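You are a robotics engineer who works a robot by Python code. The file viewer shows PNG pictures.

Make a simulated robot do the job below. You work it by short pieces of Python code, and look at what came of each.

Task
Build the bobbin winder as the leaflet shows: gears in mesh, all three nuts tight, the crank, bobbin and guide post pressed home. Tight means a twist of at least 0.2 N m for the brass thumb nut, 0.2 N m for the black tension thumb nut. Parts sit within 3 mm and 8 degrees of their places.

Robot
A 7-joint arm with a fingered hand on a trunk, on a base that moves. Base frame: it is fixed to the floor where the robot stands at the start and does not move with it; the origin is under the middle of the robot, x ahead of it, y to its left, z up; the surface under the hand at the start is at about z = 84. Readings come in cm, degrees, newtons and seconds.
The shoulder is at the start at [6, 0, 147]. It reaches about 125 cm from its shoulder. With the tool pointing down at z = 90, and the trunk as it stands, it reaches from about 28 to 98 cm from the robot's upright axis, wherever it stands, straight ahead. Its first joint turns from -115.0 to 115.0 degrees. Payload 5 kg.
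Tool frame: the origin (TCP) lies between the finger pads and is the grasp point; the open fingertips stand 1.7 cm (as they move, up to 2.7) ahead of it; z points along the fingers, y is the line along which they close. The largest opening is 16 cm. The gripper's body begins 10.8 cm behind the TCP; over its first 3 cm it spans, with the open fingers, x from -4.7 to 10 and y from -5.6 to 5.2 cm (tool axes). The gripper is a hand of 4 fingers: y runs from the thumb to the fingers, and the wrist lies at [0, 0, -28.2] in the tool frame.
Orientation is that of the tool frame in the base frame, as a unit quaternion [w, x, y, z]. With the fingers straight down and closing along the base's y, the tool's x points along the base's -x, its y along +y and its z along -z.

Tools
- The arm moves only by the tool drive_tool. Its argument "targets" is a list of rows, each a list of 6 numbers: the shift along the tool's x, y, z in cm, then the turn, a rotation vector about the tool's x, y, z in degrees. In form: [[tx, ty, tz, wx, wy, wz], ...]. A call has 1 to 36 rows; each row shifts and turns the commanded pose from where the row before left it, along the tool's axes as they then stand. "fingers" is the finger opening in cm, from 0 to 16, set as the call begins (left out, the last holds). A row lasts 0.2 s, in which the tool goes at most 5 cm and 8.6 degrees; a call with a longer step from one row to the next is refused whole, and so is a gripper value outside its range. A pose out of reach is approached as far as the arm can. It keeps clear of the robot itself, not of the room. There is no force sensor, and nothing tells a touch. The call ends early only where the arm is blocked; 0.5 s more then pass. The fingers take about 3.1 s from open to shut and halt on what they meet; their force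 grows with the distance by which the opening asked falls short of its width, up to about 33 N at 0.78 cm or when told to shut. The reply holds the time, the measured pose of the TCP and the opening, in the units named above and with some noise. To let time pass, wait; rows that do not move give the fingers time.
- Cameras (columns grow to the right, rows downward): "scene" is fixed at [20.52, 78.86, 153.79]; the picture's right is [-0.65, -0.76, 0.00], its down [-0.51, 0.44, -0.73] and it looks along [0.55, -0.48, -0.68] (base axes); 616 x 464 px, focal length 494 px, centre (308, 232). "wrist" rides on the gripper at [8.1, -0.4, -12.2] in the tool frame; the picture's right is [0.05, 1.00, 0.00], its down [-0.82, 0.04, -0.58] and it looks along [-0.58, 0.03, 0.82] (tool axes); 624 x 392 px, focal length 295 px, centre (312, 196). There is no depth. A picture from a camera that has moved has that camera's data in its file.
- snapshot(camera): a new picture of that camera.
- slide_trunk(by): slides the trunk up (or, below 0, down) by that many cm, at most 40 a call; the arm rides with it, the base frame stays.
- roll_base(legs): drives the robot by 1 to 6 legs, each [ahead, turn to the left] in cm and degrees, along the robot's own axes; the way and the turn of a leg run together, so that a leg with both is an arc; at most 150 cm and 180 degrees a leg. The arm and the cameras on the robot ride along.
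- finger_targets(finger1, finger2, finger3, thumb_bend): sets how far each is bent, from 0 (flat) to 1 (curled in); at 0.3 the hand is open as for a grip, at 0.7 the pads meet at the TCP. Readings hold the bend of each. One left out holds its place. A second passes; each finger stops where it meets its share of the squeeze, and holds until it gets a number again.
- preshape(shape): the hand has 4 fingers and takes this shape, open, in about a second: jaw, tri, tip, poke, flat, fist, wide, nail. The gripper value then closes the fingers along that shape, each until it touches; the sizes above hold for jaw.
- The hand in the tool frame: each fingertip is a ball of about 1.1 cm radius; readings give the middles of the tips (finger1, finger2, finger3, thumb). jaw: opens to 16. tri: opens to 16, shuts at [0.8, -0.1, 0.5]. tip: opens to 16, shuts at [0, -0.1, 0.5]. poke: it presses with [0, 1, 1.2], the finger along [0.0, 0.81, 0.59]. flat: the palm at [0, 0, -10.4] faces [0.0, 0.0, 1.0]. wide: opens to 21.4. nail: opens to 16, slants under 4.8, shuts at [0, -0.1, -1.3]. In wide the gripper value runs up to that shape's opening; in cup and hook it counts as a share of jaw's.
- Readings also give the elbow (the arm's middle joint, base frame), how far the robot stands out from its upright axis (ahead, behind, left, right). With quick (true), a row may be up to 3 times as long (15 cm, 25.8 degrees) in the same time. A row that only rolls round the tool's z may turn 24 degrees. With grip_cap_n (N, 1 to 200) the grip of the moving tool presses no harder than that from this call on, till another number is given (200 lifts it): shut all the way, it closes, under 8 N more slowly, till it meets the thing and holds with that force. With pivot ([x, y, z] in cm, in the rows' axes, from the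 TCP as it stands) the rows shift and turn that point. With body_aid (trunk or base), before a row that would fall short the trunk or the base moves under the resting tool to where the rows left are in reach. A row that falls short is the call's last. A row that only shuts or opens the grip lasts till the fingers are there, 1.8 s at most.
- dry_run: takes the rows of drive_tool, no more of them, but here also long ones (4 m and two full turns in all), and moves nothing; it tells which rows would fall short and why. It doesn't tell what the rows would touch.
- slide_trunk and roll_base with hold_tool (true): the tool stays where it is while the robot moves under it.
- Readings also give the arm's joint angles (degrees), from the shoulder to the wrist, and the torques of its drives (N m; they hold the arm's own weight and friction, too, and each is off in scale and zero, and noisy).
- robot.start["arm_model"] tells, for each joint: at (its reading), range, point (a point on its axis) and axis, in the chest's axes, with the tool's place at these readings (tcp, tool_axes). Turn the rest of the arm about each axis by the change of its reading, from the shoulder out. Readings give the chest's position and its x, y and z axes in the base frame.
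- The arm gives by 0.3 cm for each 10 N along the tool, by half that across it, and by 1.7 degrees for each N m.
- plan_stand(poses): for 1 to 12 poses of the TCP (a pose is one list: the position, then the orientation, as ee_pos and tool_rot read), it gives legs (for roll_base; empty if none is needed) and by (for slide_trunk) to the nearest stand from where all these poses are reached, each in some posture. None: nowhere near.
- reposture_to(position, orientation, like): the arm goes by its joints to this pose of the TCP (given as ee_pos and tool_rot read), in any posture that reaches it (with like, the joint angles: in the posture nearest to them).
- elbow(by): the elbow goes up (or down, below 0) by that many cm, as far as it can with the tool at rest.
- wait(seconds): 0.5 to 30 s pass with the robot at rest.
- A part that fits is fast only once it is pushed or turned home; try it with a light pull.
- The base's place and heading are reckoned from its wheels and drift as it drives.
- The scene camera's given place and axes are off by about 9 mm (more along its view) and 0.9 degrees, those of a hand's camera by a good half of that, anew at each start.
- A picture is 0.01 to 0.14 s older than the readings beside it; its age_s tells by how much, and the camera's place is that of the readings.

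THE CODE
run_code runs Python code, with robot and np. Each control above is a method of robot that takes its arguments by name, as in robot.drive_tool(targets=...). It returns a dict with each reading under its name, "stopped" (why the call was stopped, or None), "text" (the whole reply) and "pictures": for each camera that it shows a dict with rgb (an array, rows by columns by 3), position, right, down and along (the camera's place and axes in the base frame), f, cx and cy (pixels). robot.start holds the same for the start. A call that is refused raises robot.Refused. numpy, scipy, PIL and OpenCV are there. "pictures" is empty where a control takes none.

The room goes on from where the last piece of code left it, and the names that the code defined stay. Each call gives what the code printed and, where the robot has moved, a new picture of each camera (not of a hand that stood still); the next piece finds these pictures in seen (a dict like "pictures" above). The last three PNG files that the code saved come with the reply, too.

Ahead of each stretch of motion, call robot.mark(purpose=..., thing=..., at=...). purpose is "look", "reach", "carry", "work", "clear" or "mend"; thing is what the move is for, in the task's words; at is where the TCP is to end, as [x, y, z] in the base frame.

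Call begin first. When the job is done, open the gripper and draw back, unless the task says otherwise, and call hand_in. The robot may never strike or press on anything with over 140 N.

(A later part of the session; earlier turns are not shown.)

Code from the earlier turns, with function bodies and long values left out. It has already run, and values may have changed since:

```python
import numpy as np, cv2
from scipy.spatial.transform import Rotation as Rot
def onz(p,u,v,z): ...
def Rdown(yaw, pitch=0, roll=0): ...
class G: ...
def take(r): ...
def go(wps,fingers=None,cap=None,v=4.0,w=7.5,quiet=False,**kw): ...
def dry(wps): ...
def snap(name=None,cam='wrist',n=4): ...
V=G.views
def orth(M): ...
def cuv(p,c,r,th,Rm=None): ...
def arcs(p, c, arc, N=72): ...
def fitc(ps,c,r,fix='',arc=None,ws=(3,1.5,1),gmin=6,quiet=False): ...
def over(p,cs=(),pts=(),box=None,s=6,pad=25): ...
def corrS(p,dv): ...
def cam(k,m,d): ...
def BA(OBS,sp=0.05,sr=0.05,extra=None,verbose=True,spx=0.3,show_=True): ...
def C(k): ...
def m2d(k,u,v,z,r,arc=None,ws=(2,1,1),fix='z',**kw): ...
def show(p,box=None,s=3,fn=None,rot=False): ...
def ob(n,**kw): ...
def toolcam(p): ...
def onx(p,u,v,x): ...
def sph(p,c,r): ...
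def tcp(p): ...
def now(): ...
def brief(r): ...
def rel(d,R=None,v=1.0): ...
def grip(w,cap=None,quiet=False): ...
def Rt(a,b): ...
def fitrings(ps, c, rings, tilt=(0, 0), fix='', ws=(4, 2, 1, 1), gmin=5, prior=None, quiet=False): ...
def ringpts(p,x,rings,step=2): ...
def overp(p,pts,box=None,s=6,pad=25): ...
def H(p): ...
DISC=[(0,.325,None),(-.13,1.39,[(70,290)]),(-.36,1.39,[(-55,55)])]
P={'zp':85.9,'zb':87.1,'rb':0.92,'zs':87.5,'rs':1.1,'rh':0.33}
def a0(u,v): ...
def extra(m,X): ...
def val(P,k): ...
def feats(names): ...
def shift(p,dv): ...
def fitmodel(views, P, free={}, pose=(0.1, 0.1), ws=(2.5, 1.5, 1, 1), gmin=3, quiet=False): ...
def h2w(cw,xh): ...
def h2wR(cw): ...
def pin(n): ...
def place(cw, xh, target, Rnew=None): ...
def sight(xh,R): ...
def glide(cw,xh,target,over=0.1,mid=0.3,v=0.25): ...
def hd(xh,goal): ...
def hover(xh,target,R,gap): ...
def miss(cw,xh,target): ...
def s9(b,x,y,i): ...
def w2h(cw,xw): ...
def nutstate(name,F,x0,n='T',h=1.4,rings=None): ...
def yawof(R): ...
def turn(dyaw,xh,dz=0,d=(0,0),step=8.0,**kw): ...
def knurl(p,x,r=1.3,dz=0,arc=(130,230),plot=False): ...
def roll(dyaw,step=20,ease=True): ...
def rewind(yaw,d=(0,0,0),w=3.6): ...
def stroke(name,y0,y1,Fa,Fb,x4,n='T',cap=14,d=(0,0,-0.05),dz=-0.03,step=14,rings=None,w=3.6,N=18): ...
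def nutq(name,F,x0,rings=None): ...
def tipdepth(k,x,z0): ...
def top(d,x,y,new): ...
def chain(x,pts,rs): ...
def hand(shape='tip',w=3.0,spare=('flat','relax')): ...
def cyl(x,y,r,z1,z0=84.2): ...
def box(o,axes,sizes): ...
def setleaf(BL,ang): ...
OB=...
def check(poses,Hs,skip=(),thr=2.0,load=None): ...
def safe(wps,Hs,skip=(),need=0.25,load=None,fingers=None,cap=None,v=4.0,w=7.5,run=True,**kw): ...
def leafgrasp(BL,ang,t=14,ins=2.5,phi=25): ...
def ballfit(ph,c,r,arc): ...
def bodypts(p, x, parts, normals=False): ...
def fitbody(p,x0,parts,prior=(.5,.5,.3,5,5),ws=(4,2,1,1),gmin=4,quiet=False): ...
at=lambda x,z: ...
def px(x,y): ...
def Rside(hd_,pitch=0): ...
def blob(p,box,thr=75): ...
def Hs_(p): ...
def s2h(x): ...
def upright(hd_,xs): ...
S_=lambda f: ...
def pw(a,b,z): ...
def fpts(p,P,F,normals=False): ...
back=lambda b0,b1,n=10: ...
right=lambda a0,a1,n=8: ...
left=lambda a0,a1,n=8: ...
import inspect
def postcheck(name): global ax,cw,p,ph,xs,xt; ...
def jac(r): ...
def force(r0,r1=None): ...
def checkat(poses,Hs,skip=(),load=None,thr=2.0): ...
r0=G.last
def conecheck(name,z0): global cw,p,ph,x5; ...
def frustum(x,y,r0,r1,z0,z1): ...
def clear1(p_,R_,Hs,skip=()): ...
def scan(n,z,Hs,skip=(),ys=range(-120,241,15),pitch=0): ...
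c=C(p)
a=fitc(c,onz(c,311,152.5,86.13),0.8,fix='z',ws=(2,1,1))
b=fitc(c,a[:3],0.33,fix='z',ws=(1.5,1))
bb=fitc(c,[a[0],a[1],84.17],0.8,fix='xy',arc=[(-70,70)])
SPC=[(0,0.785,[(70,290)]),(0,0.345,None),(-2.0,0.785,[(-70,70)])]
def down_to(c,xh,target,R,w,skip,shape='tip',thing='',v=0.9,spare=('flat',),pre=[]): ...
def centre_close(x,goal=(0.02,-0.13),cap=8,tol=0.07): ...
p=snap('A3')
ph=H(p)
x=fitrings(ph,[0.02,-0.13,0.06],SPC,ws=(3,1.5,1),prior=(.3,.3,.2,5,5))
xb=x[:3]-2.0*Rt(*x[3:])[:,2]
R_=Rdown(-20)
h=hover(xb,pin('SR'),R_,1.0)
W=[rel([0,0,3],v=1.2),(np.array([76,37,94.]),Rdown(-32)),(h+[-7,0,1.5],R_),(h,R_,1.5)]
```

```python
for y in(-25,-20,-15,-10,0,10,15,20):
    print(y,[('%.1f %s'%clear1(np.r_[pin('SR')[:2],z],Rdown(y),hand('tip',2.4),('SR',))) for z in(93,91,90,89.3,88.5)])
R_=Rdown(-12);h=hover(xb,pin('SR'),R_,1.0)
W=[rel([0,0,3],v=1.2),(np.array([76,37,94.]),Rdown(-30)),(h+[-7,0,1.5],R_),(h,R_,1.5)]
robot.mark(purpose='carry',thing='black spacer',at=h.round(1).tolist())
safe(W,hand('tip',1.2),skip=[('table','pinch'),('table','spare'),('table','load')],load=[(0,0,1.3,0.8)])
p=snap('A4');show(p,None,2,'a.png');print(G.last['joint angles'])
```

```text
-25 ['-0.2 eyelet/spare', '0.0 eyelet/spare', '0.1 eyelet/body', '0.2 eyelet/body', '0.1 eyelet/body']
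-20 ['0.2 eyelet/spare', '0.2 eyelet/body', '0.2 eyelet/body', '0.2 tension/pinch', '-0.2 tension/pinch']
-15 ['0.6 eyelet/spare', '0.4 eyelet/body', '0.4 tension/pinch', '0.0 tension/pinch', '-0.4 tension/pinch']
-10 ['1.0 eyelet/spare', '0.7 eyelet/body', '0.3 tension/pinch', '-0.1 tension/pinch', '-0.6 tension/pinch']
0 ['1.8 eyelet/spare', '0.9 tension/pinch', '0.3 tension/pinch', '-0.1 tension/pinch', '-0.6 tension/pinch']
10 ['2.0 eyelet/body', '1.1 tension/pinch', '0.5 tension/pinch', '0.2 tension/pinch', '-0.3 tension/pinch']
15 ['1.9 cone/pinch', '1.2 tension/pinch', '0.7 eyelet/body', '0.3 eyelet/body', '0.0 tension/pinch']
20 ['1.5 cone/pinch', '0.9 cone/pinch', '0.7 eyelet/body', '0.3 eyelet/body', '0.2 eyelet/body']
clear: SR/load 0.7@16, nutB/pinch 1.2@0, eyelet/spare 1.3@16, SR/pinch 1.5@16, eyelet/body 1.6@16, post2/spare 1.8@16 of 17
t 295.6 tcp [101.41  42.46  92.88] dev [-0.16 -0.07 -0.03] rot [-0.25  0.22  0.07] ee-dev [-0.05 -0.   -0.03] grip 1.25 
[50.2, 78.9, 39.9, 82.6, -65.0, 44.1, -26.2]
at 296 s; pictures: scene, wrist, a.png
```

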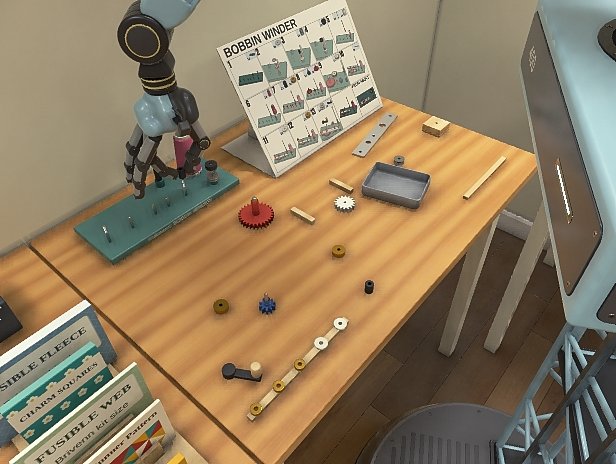

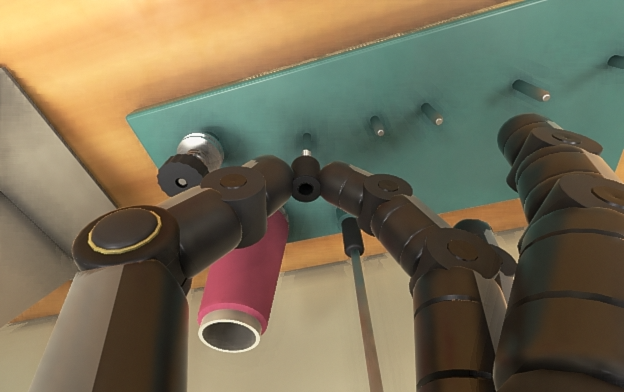

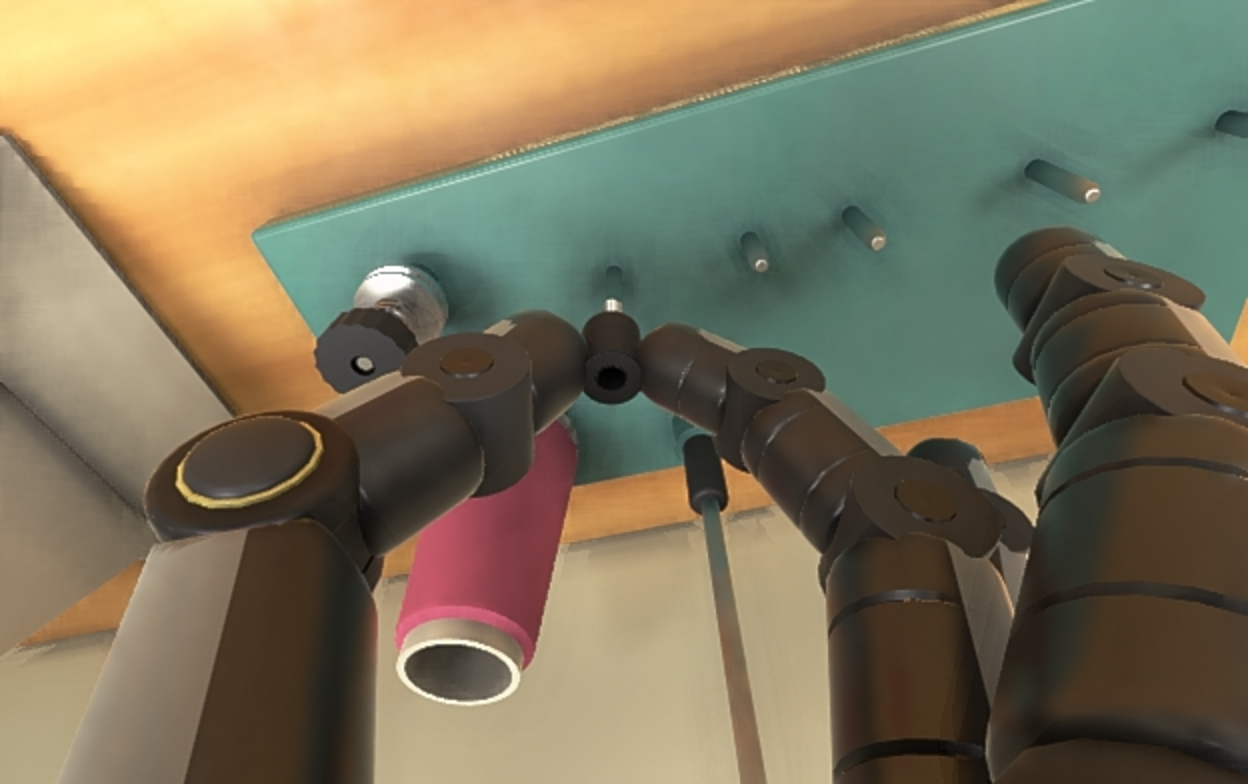

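```python
def pins(*ns): return feats([n+k for n in ns for k in('.base','.side','.tip')])
FA=pins('PB','PW','PR')+feats(['SR.base'])+[('side',('SRx','SRy'),lambda P:P['zp']+0.2,lambda P:P['zp']+2.8,'SRr',10),('ring',('Tx','Ty'),'zn','rnh',None,24)]
def locate(p,F,pose=(0.2,0.3),ws=(4,2.5,1.5,1,1)):
    _,(cw,)=fitmodel([(C(p),F)],P,pose=pose,ws=ws);return cw
SPC2=[(0,0.785,[(125,235)]),(0,0.345,None),(-2.0,0.785,[(-65,-25),(25,65)])]
cw=locate(p,FA);ph=H(p);x=fitrings(ph,x[:3],SPC2,tilt=x[3:],ws=(2,1,1),prior=(.1,.1,.05,3,3))
xb=x[:3]-2.0*Rt(*x[3:])[:,2];miss(cw,xb,pin('SR'));print(h2wR(cw)@Rt(*x[3:])[:,2])
overp(cw,np.r_[fpts(cw,P,FA),[h2w(cw,q) for q in ringpts(ph,x,SPC2)]],s=4.5,pad=10).save('a.png')
```

```text
view [0.134, -0.076, 0.114, 0.186, 0.262, -0.115] sd [0.03, 0.03, 0.02, 0.07, 0.11, 0.04]
c [0.082, -0.05, 0.05] tilt [-1.4, -0.2] med 0.09 n 82
gap 0.91 miss at meeting [ 0.11 -0.04] pdev [-0.09 -0.12  0.04]
[0.01 0.03 1.  ]
at 296 s; pictures: a.png
```

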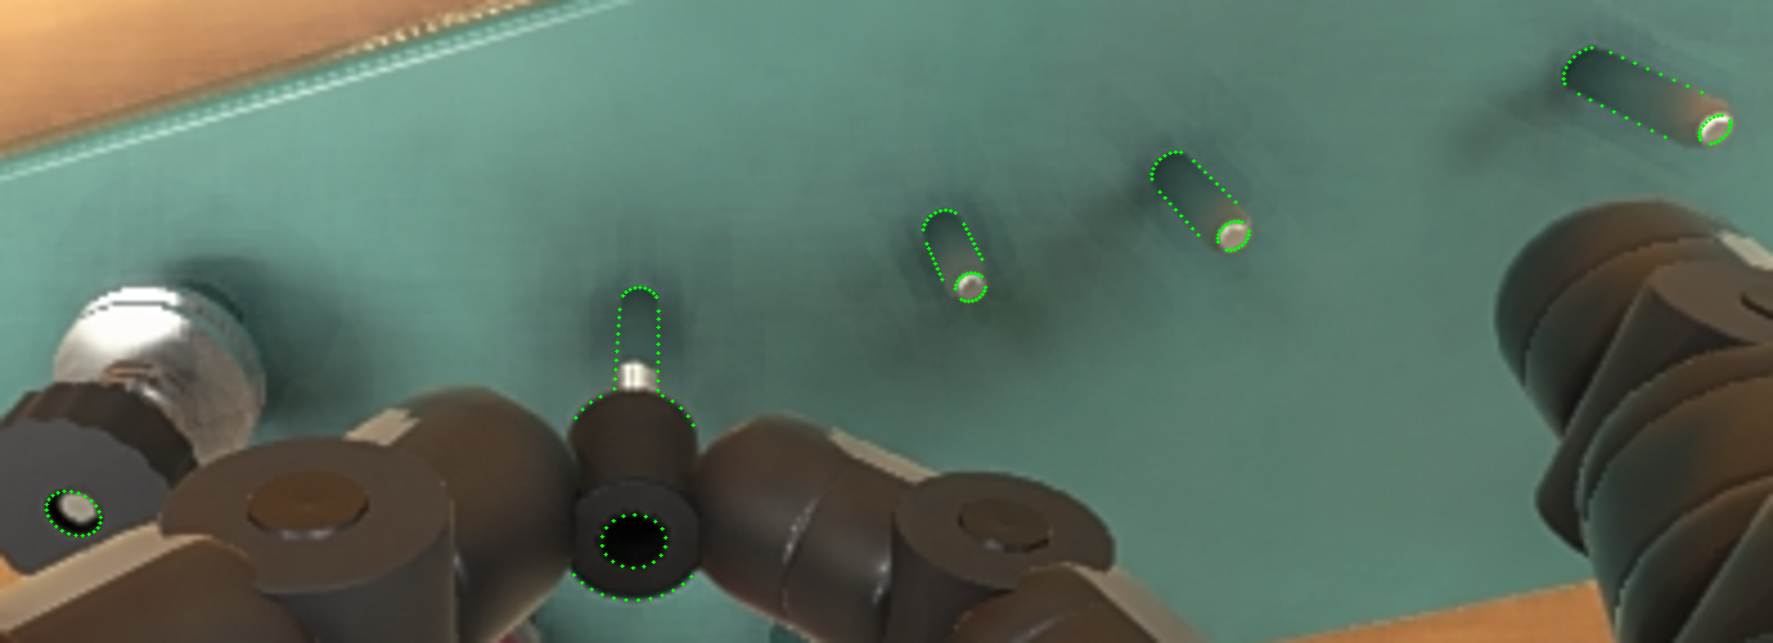

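```python
def start_on(cw,xb,target,depth=0.5):
    global r0
    r0=G.last;w_=glide(cw,xb,target,over=0.08,mid=0.3,v=0.2);w_.append((w_[-1][0]+[0,0,-depth],G.R,0.2));go(w_);print('force',force(r0))
start_on(cw,xb,pin('SR'))
FA2=pins('PB','PW','PR')+feats(['SR.base'])+[('side',('SRx','SRy'),lambda P:P['zp']+0.2,lambda P:P['zp']+1.8,'SRr',8)]
p=snap('A5');cw=locate(p,FA2);ph=H(p);x=fitrings(ph,x[:3],SPC2,tilt=x[3:],ws=(4,2,1,1),prior=(.2,.2,.2,5,5))
xb=x[:3]-2.0*Rt(*x[3:])[:,2];print('foot',h2w(cw,xb)-pin('SR'),'top',h2w(cw,x[:3])-pin('SR'))
overp(cw,np.r_[fpts(cw,P,FA2),[h2w(cw,q) for q in ringpts(ph,x,SPC2)]],box=(160,110,400,240),s=6).save('a.png')
```

```text
t 297.6 tcp [101.84  42.39  91.52] dev [-0.18 -0.06  0.1 ] rot [-0.12  0.19 -0.04] ee-dev [-0.25  0.04  0.14] grip 1.25 
force [-0.4 -0.7  0.4]
view [-0.051, -0.184, 0.015, 0.286, 0.12, 0.021] sd [0.04, 0.03, 0.02, 0.09, 0.14, 0.05]
c [0.031, -0.049, 0.1] tilt [-0.8, -4.3] med 0.09 n 82
foot [-0.02 -0.07 -0.48] top [-0.15 -0.01  1.52]
at 298 s; pictures: scene, wrist, a.png
```

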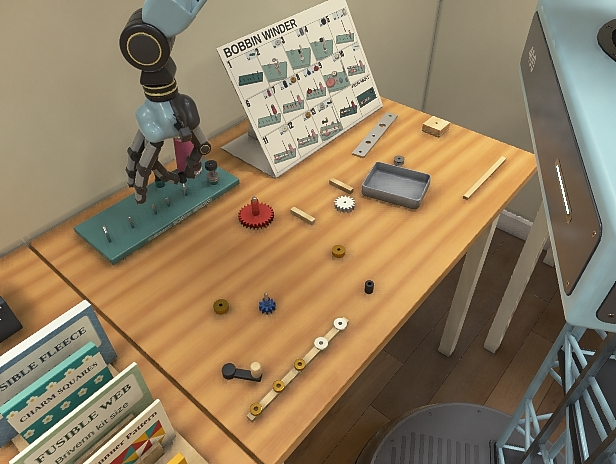

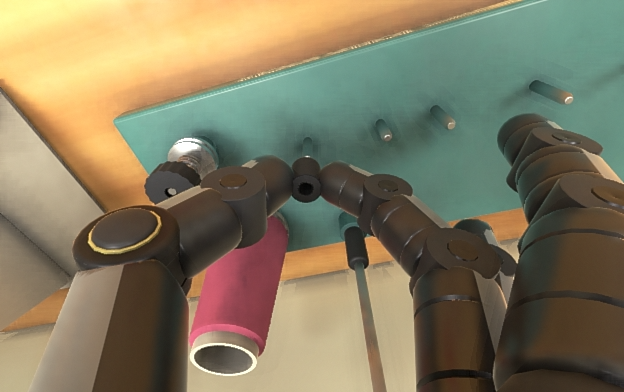

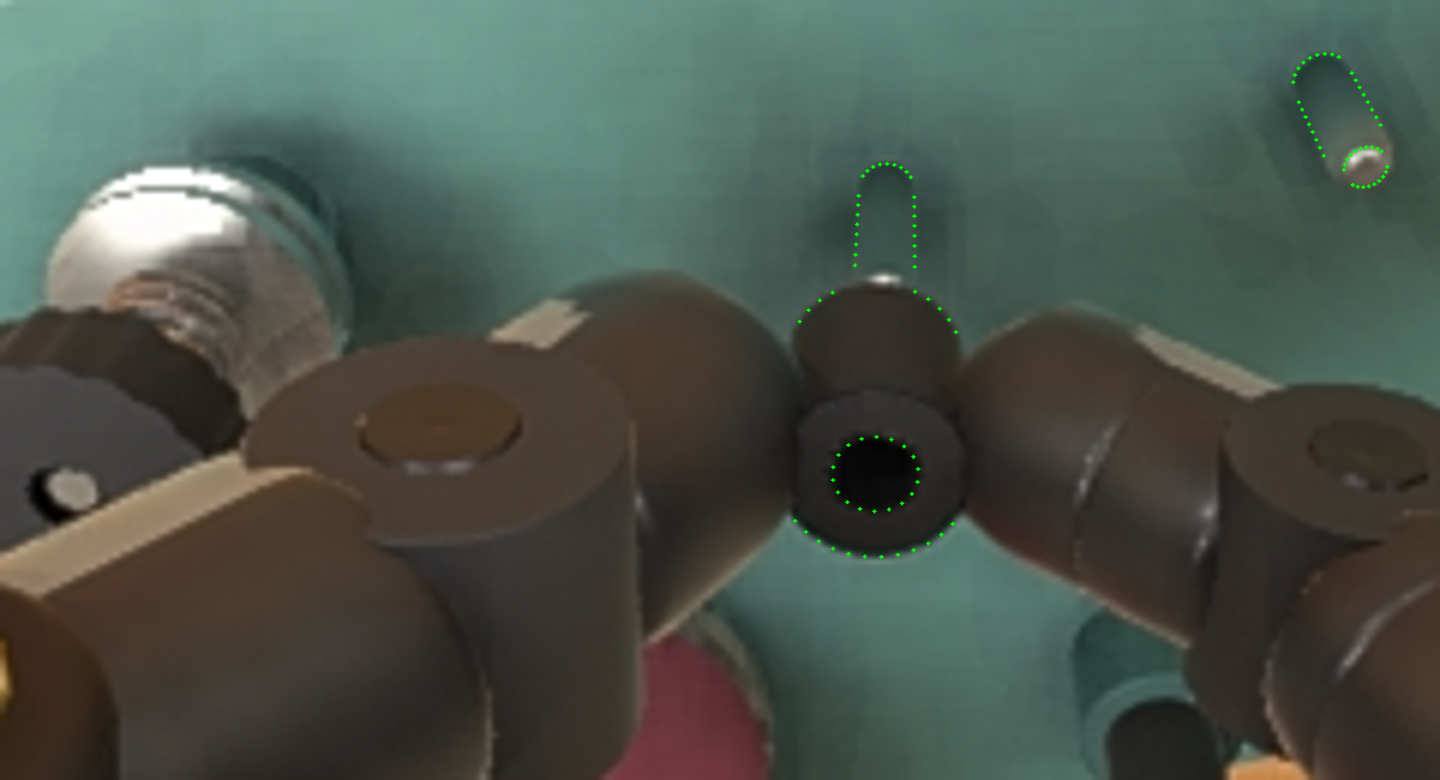

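```python
c2=C(V['A2']);xB=fitrings(c2,onz(c2,80,31,86.13),SPC,fix='zab',ws=(4,2,1,1))
sc=C(V['S5']);print(onz(sc,369.5,283.5,86.13))
go([rel([0.08,-0.02,-1.6],v=0.5)]);print(force(r0))
robot.mark(purpose='clear',thing='black spacer',at=(G.p+[0,0,3]).round(1).tolist())
grip(2.4)
OB['SR']=cyl(*pin('SR')[:2],0.35,90.1);OB['spR']=cyl(*pin('SR')[:2],0.8,87.95)
W=[rel([-0.1,0,2.8],v=1.2),rel([-6,0,4.2],Rdown(-10),v=3),(np.array([70,34.5,93.]),Rdown(25)),(np.r_[xB[:2],89.0],Rdown(40))]
robot.mark(purpose='reach',thing='second black spacer',at=W[-1][0].round(1).tolist())
safe(W,hand('tip',2.4),skip=('SR',),need=0.1)
p=snap('B1');show(snap('S6','scene'),(90,140,230,250),7,'b.png');print(G.last['joint angles'])
c=C(p);x=fitrings(c,xB[:3],SPC,fix='zab',ws=(6,3,1.5,1));overp(c,ringpts(c,x,SPC),s=8,pad=40).save('a.png')
```

```text
c [57.988, 31.782, 86.13] tilt [0.0, 0.0] med 0.12 n 110
[57.99 31.83 86.13]
t 299.2 tcp [101.84  42.38  89.96] dev [-0.26 -0.05  0.14] rot [-0.12  0.3   0.03] ee-dev [-0.21 -0.06  0.19] grip 1.25 
[-0.8 -1.  -1. ]
t 300.7 tcp [101.81  42.36  89.96] dev [-0.3  -0.07  0.14] rot [-0.12  0.31  0.03] ee-dev [-0.24 -0.08  0.19] grip 2.38 
tips [0.0, 2.22, 0.52] [0.0, -2.46, 0.46]
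clear: eyelet/body 0.5@0, tension/pinch 0.5@0, eyelet/spare 0.7@1, spR/pinch 0.9@0, post2/body 1.0@0, post2/spare 1.2@0, PW/spare 1.2@0, PB/pinch 1.5@0, spB/pinch 1.5@16, PR/spare 1.9@0 of 17
t 304.6 tcp [57.72 31.79 89.46] dev [-0.27  0.01  0.46] rot [ 0.17  0.15 -0.27] ee-dev [-0.31  0.23  0.5 ] grip 2.39 
[61.8, 77.7, 24.3, 140.2, -143.6, 42.6, 0.9]
c [58.031, 31.787, 86.13] tilt [0.0, 0.0] med 0.11 n 110
at 305 s; pictures: scene, wrist, b.png, a.png
```

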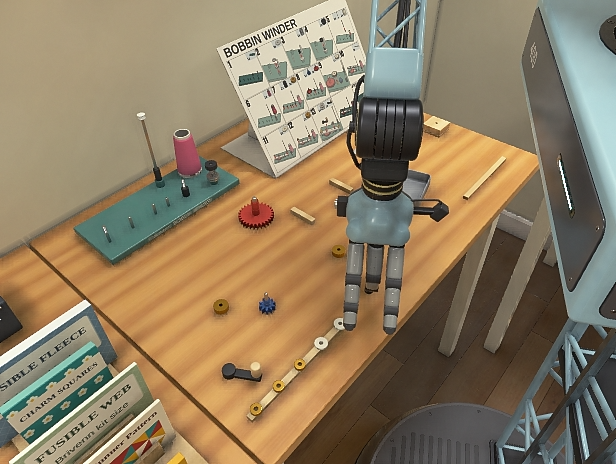

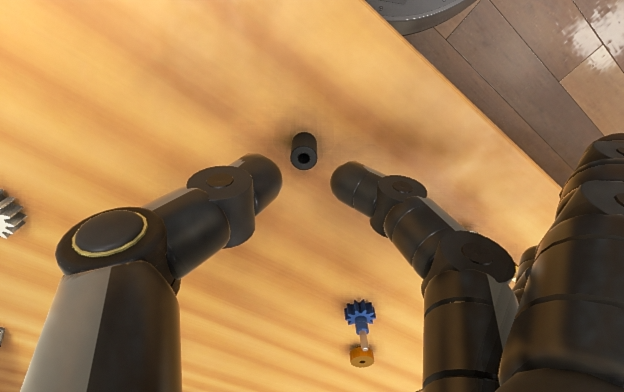

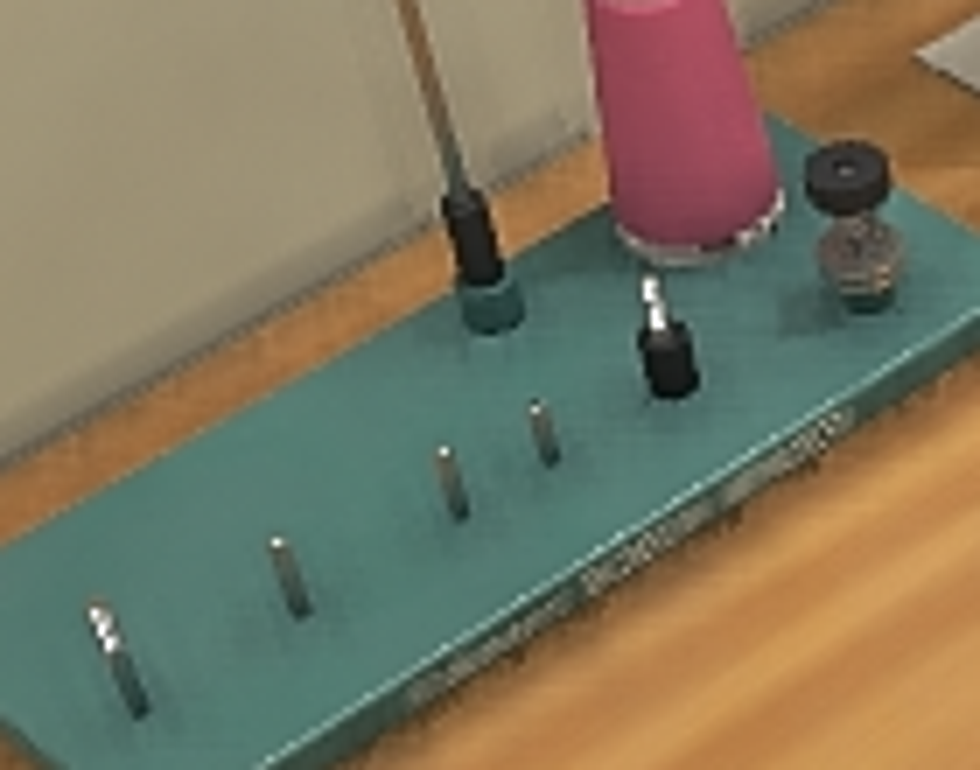

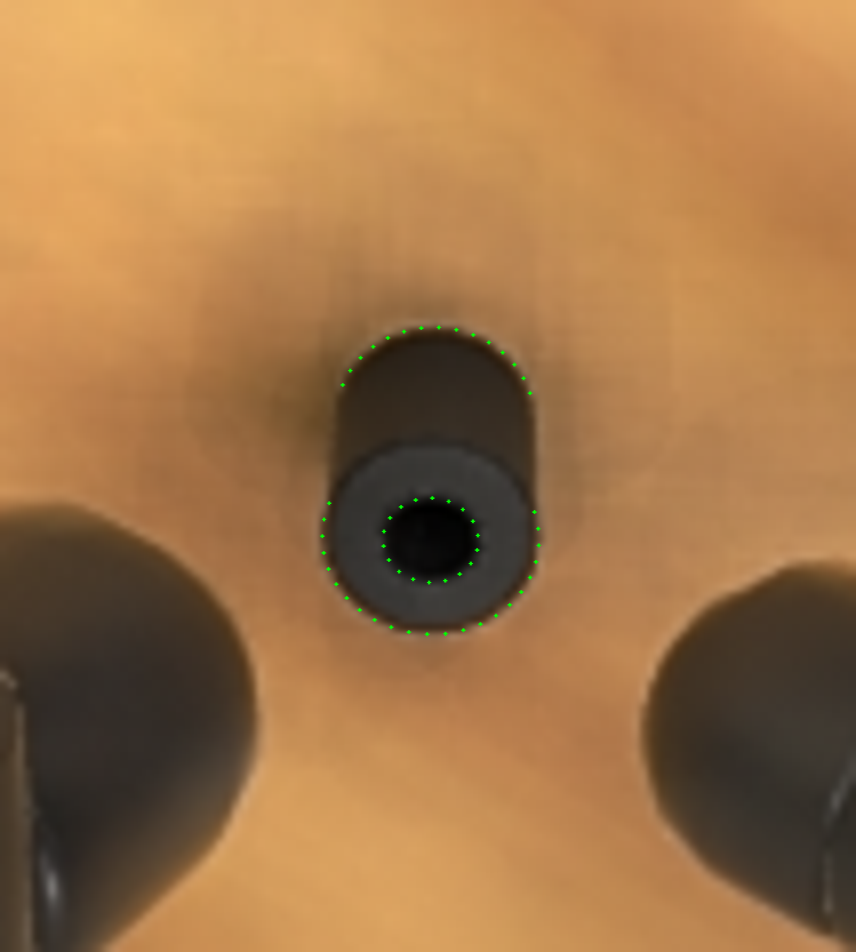

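```python
sc=C(V['S5']);show(sc,(235,305,365,430),8,'a.png')
WS=[onz(sc,u,v,85.1) for u,v in[(255.7,409),(278,386),(299,364),(321,343),(340,323)]];print(np.round(WS,2))
print(DISC)
```

```text
[[53.53 60.88 85.1 ]
 [54.15 56.14 85.1 ]
 [54.83 51.31 85.1 ]
 [55.3  46.15 85.1 ]
 [56.   41.11 85.1 ]]
[(0, 0.325, None), (-0.13, 1.39, [(70, 290)]), (-0.36, 1.39, [(-55, 55)])]
at 305 s; pictures: a.png
```

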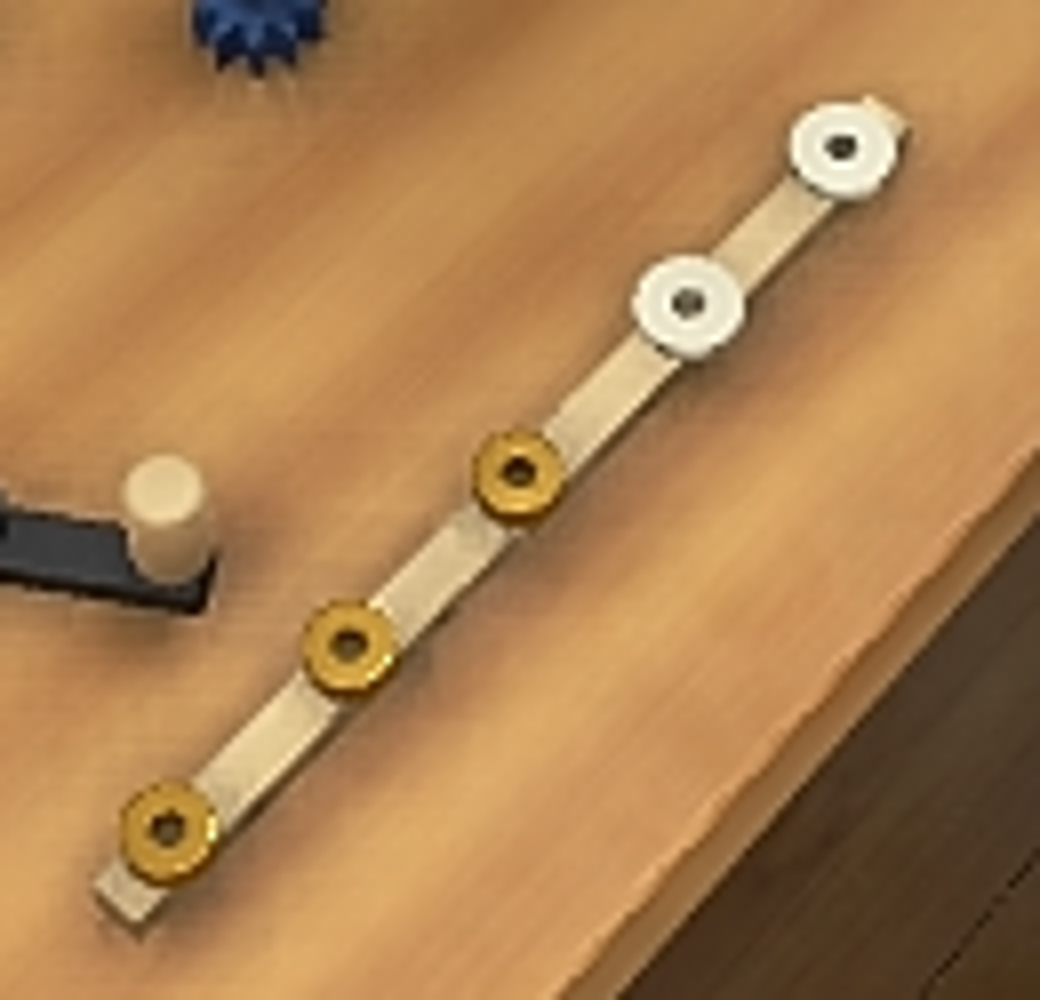

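```python
for i,w_ in enumerate(WS):OB['w%d'%i]=cyl(w_[0],w_[1],1.05 if i<3 else 1.25,85.3)
d_=WS[0]-WS[4];d_/=np.linalg.norm(d_);n_=np.array([d_[1],-d_[0],0]);OB['rail']=box(np.r_[(WS[4]-1.7*d_-0.55*n_)[:2],84.1],[d_,n_,[0,0,1]],[23.3,1.1,0.9])
print([(y,'%.1f %s'%clear1(np.r_[x[:2],86.0],Rdown(y),hand('tip',3.2),('spB','table'))) for y in range(40,101,10)])
down_to(c,[0.02,-0.13,0.1],x[:3],Rdown(70),3.2,('spB',('table','pinch')),thing='second black spacer')
p=snap('B2');ph=H(p);x=fitrings(ph,[0.02,-0.13,0.1],SPC,fix='ab',ws=(6,3,1.5,1));overp(ph,ringpts(ph,x,SPC),s=8,pad=40).save('a.png');print(G.last['joint angles'])
```

```text
[(40, '-0.4 w4/spare'), (50, '1.2 w4/spare'), (60, '2.8 w4/spare'), (70, '3.9 nutB/pinch'), (80, '3.8 nutB/pinch'), (90, '4.0 nutB/pinch'), (100, '4.3 nutB/pinch')]
clear: table/spare 1.8@8 of 9
t 306.9 tcp [57.99 31.66 85.95] dev [-0.19 -0.14  0.38] rot [ 0.07  0.31 -0.32] ee-dev [-0.25 -0.04  0.39] grip 3.21 
c [0.156, -0.095, 0.205] tilt [0.0, 0.0] med 0.12 n 110
[52.9, 78.5, 17.0, 136.7, -151.8, 37.7, -16.5]
at 307 s; pictures: scene, wrist, a.png
```

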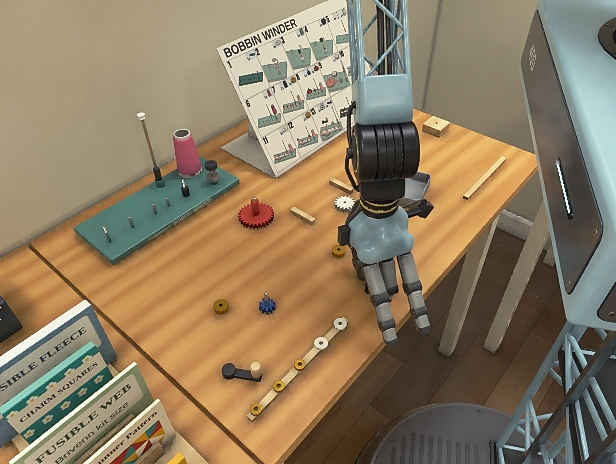

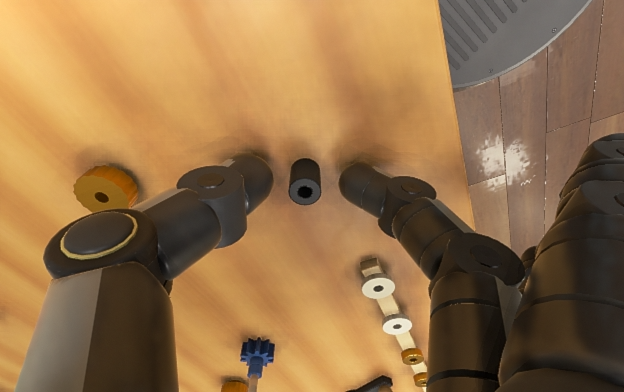

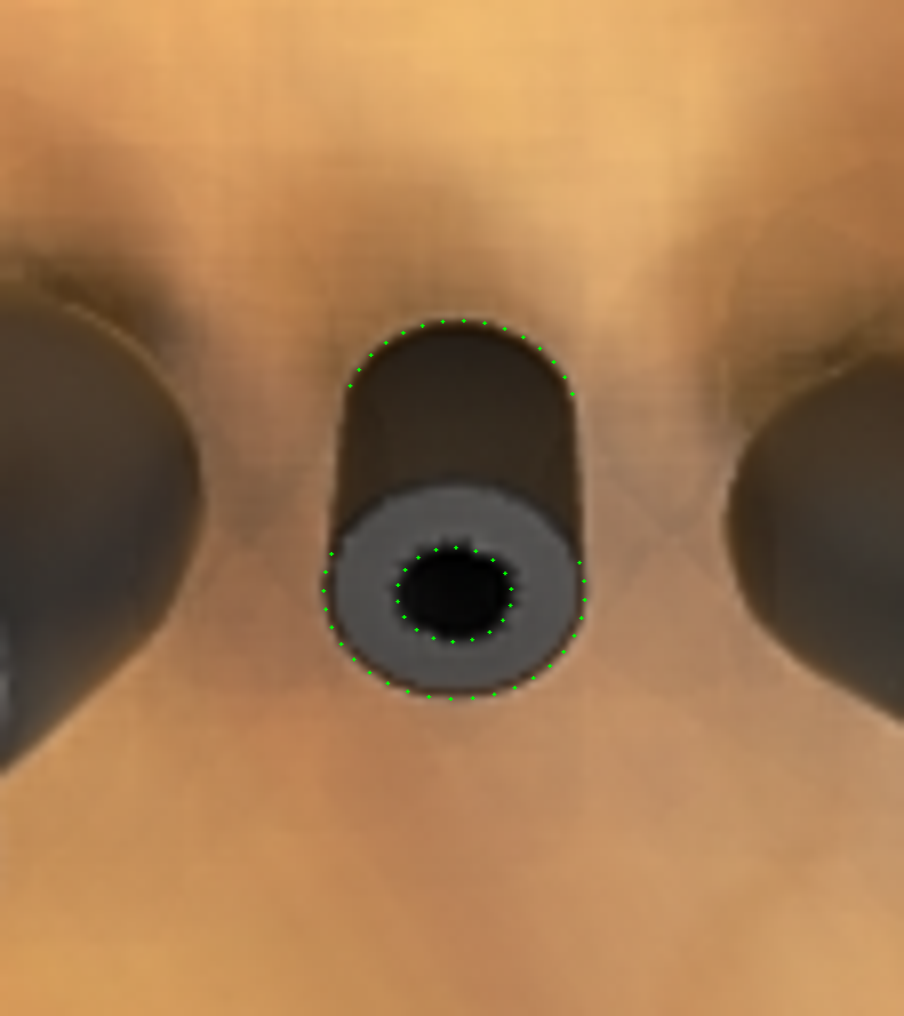

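```python
centre_close(x)
p=snap('B3');ph=H(p);x=fitrings(ph,[0.04,-0.06,0.2],SPC2,ws=(3,1.5,1),prior=(.3,.3,.15,5,5))
OB.pop('spB');xb=x[:3]-2.0*Rt(*x[3:])[:,2];G.pdev=np.array([-0.15,-0.1,0.08])
R_=Rdown(70);h=hover(xb,pin('SL'),R_,1.0)
W=[rel([0,0,4],v=1.5),(np.array([68,38,94.]),R_),(h+[-6,-3,1.5],R_),(h,R_,1.5)]
robot.mark(purpose='carry',thing='second black spacer',at=h.round(1).tolist())
safe(W,hand('tip',1.2),skip=[('table','pinch'),('table','spare'),('table','load')],load=[(0,0,1.3,0.8)])
p=snap('B4');print(G.last['joint angles']);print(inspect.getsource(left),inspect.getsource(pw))
sideof=lambda n,h0,h1,k=8:('side',(n+'x',n+'y'),lambda P:P['zp']+h0,lambda P:P['zp']+h1,n+'r',k)
FB=pins('PR')+feats(['SL.base'])+[sideof('SL',0.2,2.6,10),left(1.5,9,10),back(14,21,8)]
cw=locate(p,FB);ph=H(p);x=fitrings(ph,x[:3],SPC2,tilt=x[3:],ws=(2,1,1),prior=(.1,.1,.05,3,3))
xb=x[:3]-2.0*Rt(*x[3:])[:,2];miss(cw,xb,pin('SL'));print(h2wR(cw)@Rt(*x[3:])[:,2])
overp(cw,np.r_[fpts(cw,P,FB),[h2w(cw,q) for q in ringpts(ph,x,SPC2)]],s=4.5,pad=10).save('a.png')
```

```text
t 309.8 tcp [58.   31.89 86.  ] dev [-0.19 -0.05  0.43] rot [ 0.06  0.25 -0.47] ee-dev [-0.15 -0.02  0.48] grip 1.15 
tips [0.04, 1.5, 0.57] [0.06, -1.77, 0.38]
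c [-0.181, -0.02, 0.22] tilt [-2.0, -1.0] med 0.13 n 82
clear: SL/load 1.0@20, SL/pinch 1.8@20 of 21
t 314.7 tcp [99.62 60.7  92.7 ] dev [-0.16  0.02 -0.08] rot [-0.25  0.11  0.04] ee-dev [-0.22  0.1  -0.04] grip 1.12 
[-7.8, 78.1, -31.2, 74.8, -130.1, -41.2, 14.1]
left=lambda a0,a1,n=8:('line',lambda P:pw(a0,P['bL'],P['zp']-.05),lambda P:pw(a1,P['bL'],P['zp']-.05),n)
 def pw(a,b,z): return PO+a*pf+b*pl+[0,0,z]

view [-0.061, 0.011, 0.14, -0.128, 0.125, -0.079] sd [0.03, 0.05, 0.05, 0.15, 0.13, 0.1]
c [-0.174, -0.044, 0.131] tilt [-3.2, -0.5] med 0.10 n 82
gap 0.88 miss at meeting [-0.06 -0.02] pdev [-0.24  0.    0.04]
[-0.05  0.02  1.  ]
at 315 s; pictures: scene, wrist, a.png
```

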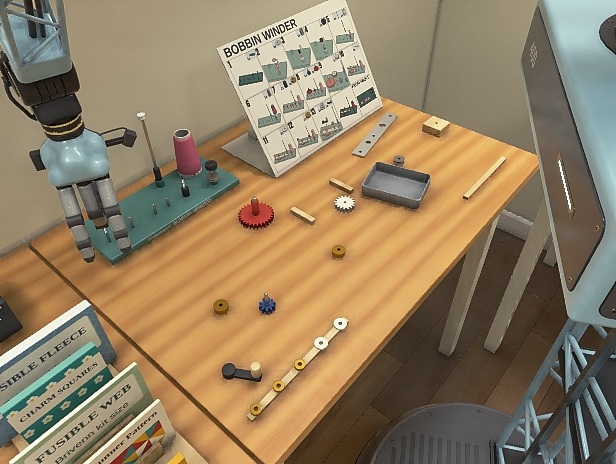

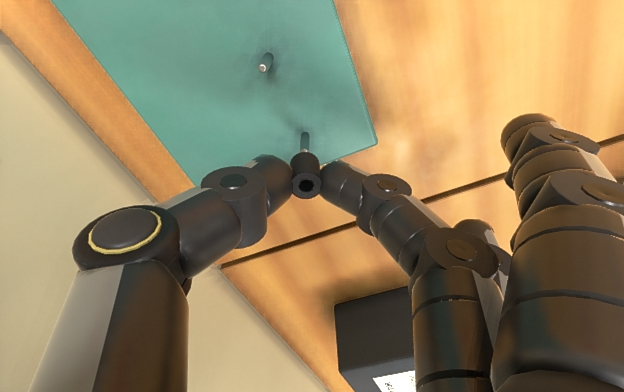

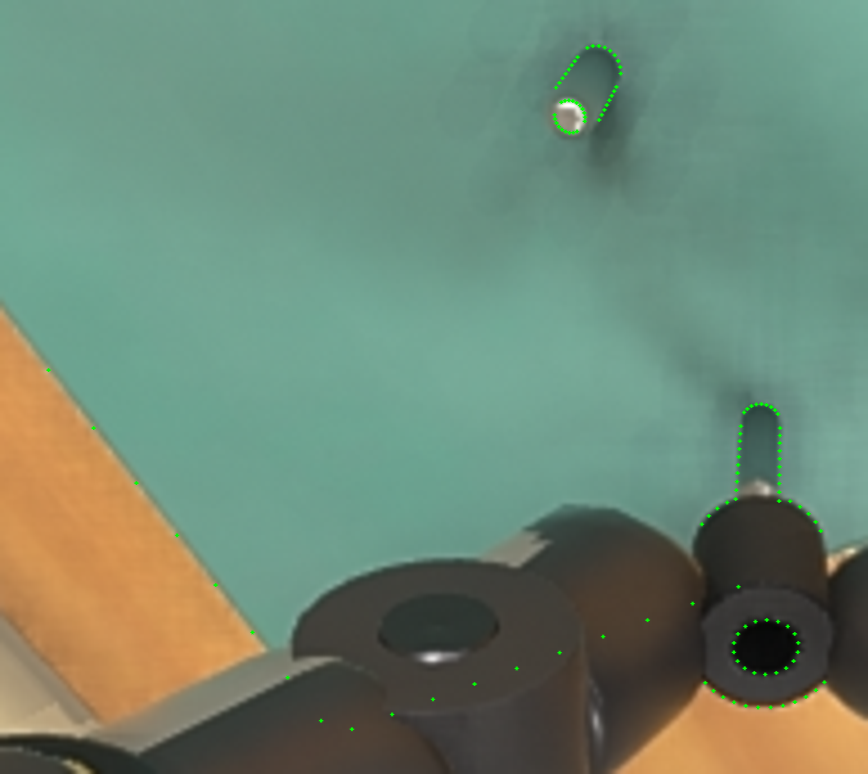

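```python
FB=pins('PR')+feats(['SL.base'])+[sideof('SL',0.2,2.6,10),left(-3.8,-1.2,6),back(11,20,8)]
cw=locate(p,FB);miss(cw,xb,pin('SL'))
def start_on(cw,xb,target,depth=0.5,axis=None,frac=1.0):
    global r0
    r0=G.last;Rn=G.R
    if axis is not None:
        aw=h2wR(cw)@axis;Rn=Rot.from_rotvec(frac*np.cross(aw,[0,0,1])).as_matrix()@G.R
    s=sight(xb,Rn);t=np.array(target)
    w_=[(place(cw,xb,t-0.3*s,Rn)[0],Rn,0.35),(place(cw,xb,t+0.08*s,Rn)[0],Rn,0.2)];w_.append((w_[-1][0]+[0,0,-depth],Rn,0.2));go(w_,w=1.5);print('force',force(r0))
start_on(cw,xb,pin('SL'),axis=Rt(*x[3:])[:,2],frac=0.8)
FB2=FB[:-3]+[sideof('SL',0.2,1.8,8)]+FB[-2:]
p=snap('B5');cw=locate(p,FB2);ph=H(p);x=fitrings(ph,x[:3],SPC2,tilt=x[3:],ws=(4,2,1,1),prior=(.2,.2,.2,5,5))
xb=x[:3]-2.0*Rt(*x[3:])[:,2];print('foot',h2w(cw,xb)-pin('SL'),'top',h2w(cw,x[:3])-pin('SL'))
overp(cw,np.r_[fpts(cw,P,FB2),[h2w(cw,q) for q in ringpts(ph,x,SPC2)]],box=(160,40,400,240),s=5).save('a.png')
```

```text
view [-0.055, 0.011, 0.162, -0.132, 0.162, -0.111] sd [0.03, 0.05, 0.05, 0.15, 0.12, 0.1]
gap 0.89 miss at meeting [-0.05 -0.01] pdev [-0.24 -0.    0.06]
t 316.7 tcp [99.79 61.16 91.31] dev [-0.3  -0.02  0.01] rot [-0.1   0.04  0.09] ee-dev [-0.34  0.08  0.18] grip 1.12 
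force [ 0.2 -0.9  1.1]
view [0.053, 0.026, 0.167, -0.056, -0.025, -0.136] sd [0.03, 0.04, 0.04, 0.14, 0.11, 0.09]
c [-0.157, -0.046, 0.11] tilt [-3.1, -0.2] med 0.08 n 82
foot [ 0.03  0.05 -0.5 ] top [0.01 0.05 1.5 ]
at 317 s; pictures: scene, wrist, a.png
```

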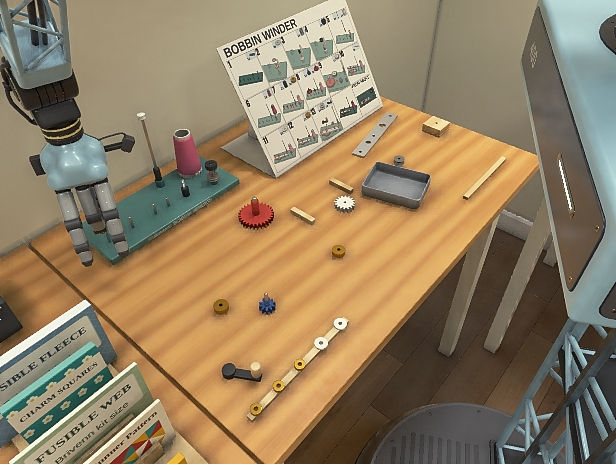

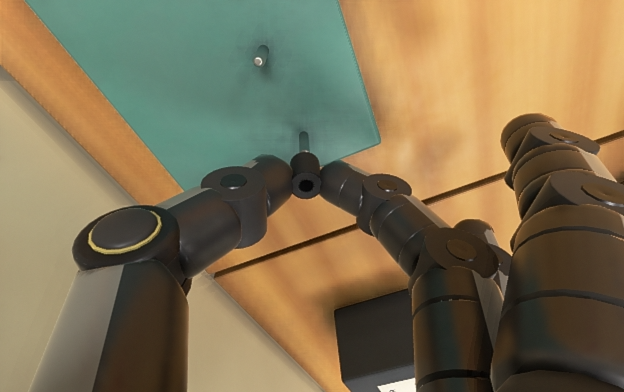

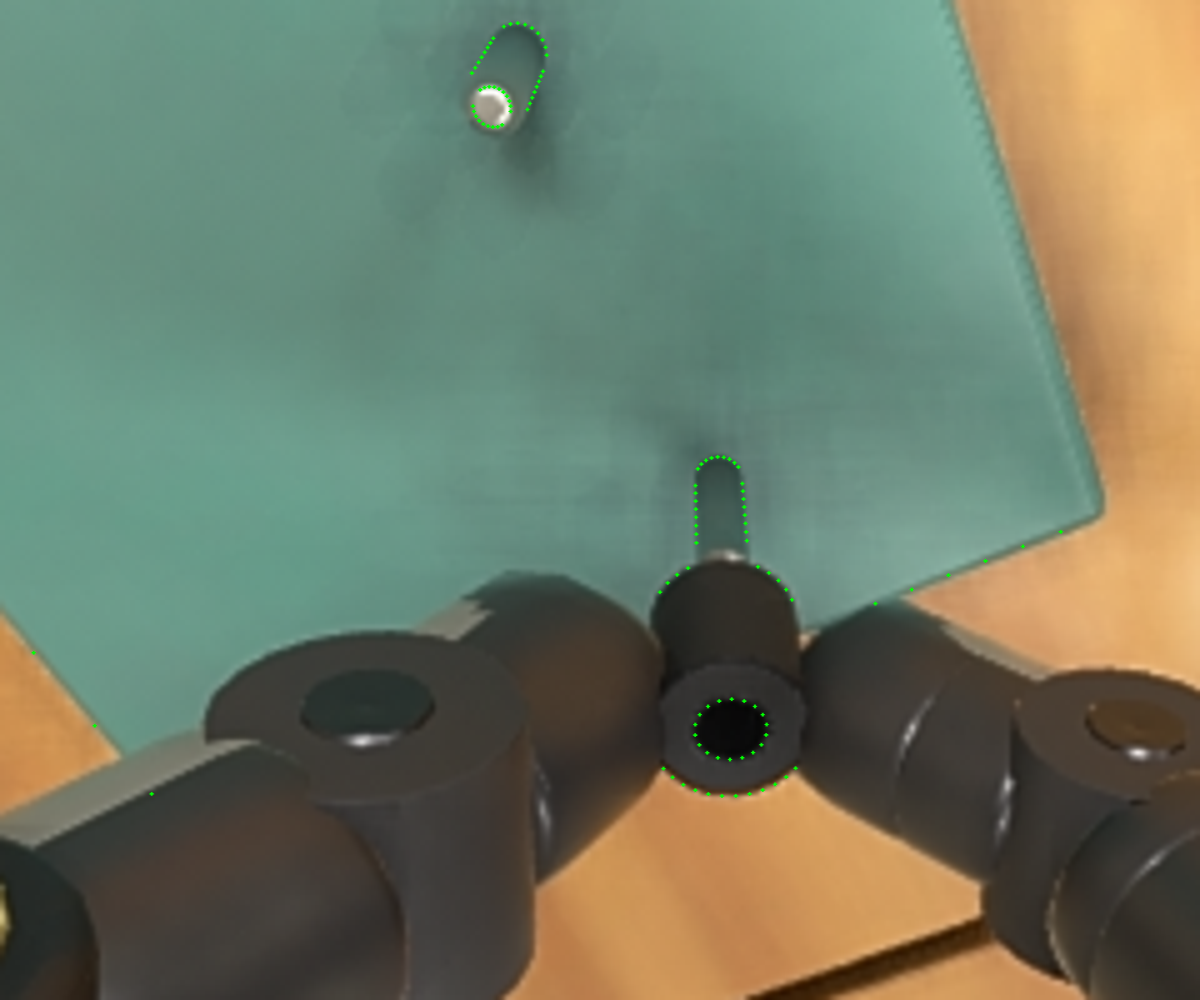

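```python
go([rel([-0.02,-0.03,-2.8],v=0.8),rel([-0.02,-0.03,-3.5],v=0.4)]);print(force(r0))
robot.mark(purpose='clear',thing='second black spacer',at=(G.p+[0,0,5.5]).round(1).tolist())
grip(2.6)
OB['spL']=cyl(*pin('SL')[:2],0.8,87.95)
safe([rel([0,0,5.5],v=2)],hand('tip',2.6),skip=('SL','spL',('plate','pinch')))
sc=C(snap('S7','scene'))
print(clear1(G.p,G.R,hand('tip',16)))
take(robot.preshape(shape='nail'))
W=[(np.array([75,60,95.]),Rdown(85)),(np.r_[WS[0][:2],89.5]+[3,0,1.5],Rdown(97)),(np.r_[WS[0][:2],89.0],Rdown(97),1.5)]
robot.mark(purpose='reach',thing='brass washer',at=W[-1][0].round(1).tolist())
dry(W);safe(W,hand('nail',3.0),fingers=3.0,v=3.2)
p=snap('W1');show(p,None,2,'a.png');print(G.last['joint angles'],G.last['fingertips']);show(snap('S8','scene'),(70,140,230,270),7,'b.png')
```

```text
t 318.7 tcp [99.99 61.19 87.78] dev [-0.08  0.03 -0.03] rot [-0.05  0.03 -0.09] ee-dev [-0.02 -0.1   0.03] grip 1.21 
[1.1 0.4 1.9]
t 320.2 tcp [99.99 61.18 87.78] dev [-0.08  0.02 -0.03] rot [-0.05  0.02 -0.09] ee-dev [-0.01 -0.11  0.04] grip 2.73 
tips [0.02, 2.35, 0.59] [0.0, -2.54, 0.41]
clear: all > 2.0 of 5
t 321.7 tcp [99.98 61.23 93.35] dev [-0.09  0.07  0.04] rot [ 0.01 -0.    0.11] ee-dev [-0.08  0.06 -0.03] grip 2.74 
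(np.float64(4.64677379300946), 'wall/pinch')
every row is in reach
fingertips at the last pose, as now bent (base frame): [[41.4, 56.6, 90.9], [44.5, 60.0, 88.6], [40.7, 62.5, 90.8], [62.2, 62.1, 88.6]]
clear: all > 2.0 of 19
t 326.7 tcp [53.3  60.74 89.45] dev [-0.23 -0.14  0.45] rot [-0.06  0.13 -0.21] ee-dev [-0.33 -0.01  0.41] grip 3.11 
[1.4, 68.2, 18.0, 128.9, -132.2, 22.8, -11.2] [[3.04, 12.39, -1.39], [0.0, 2.45, -1.17], [-3.02, 12.4, -1.45], [-0.03, -2.75, -1.45]]
at 327 s; pictures: scene, wrist, a.png, b.png
```

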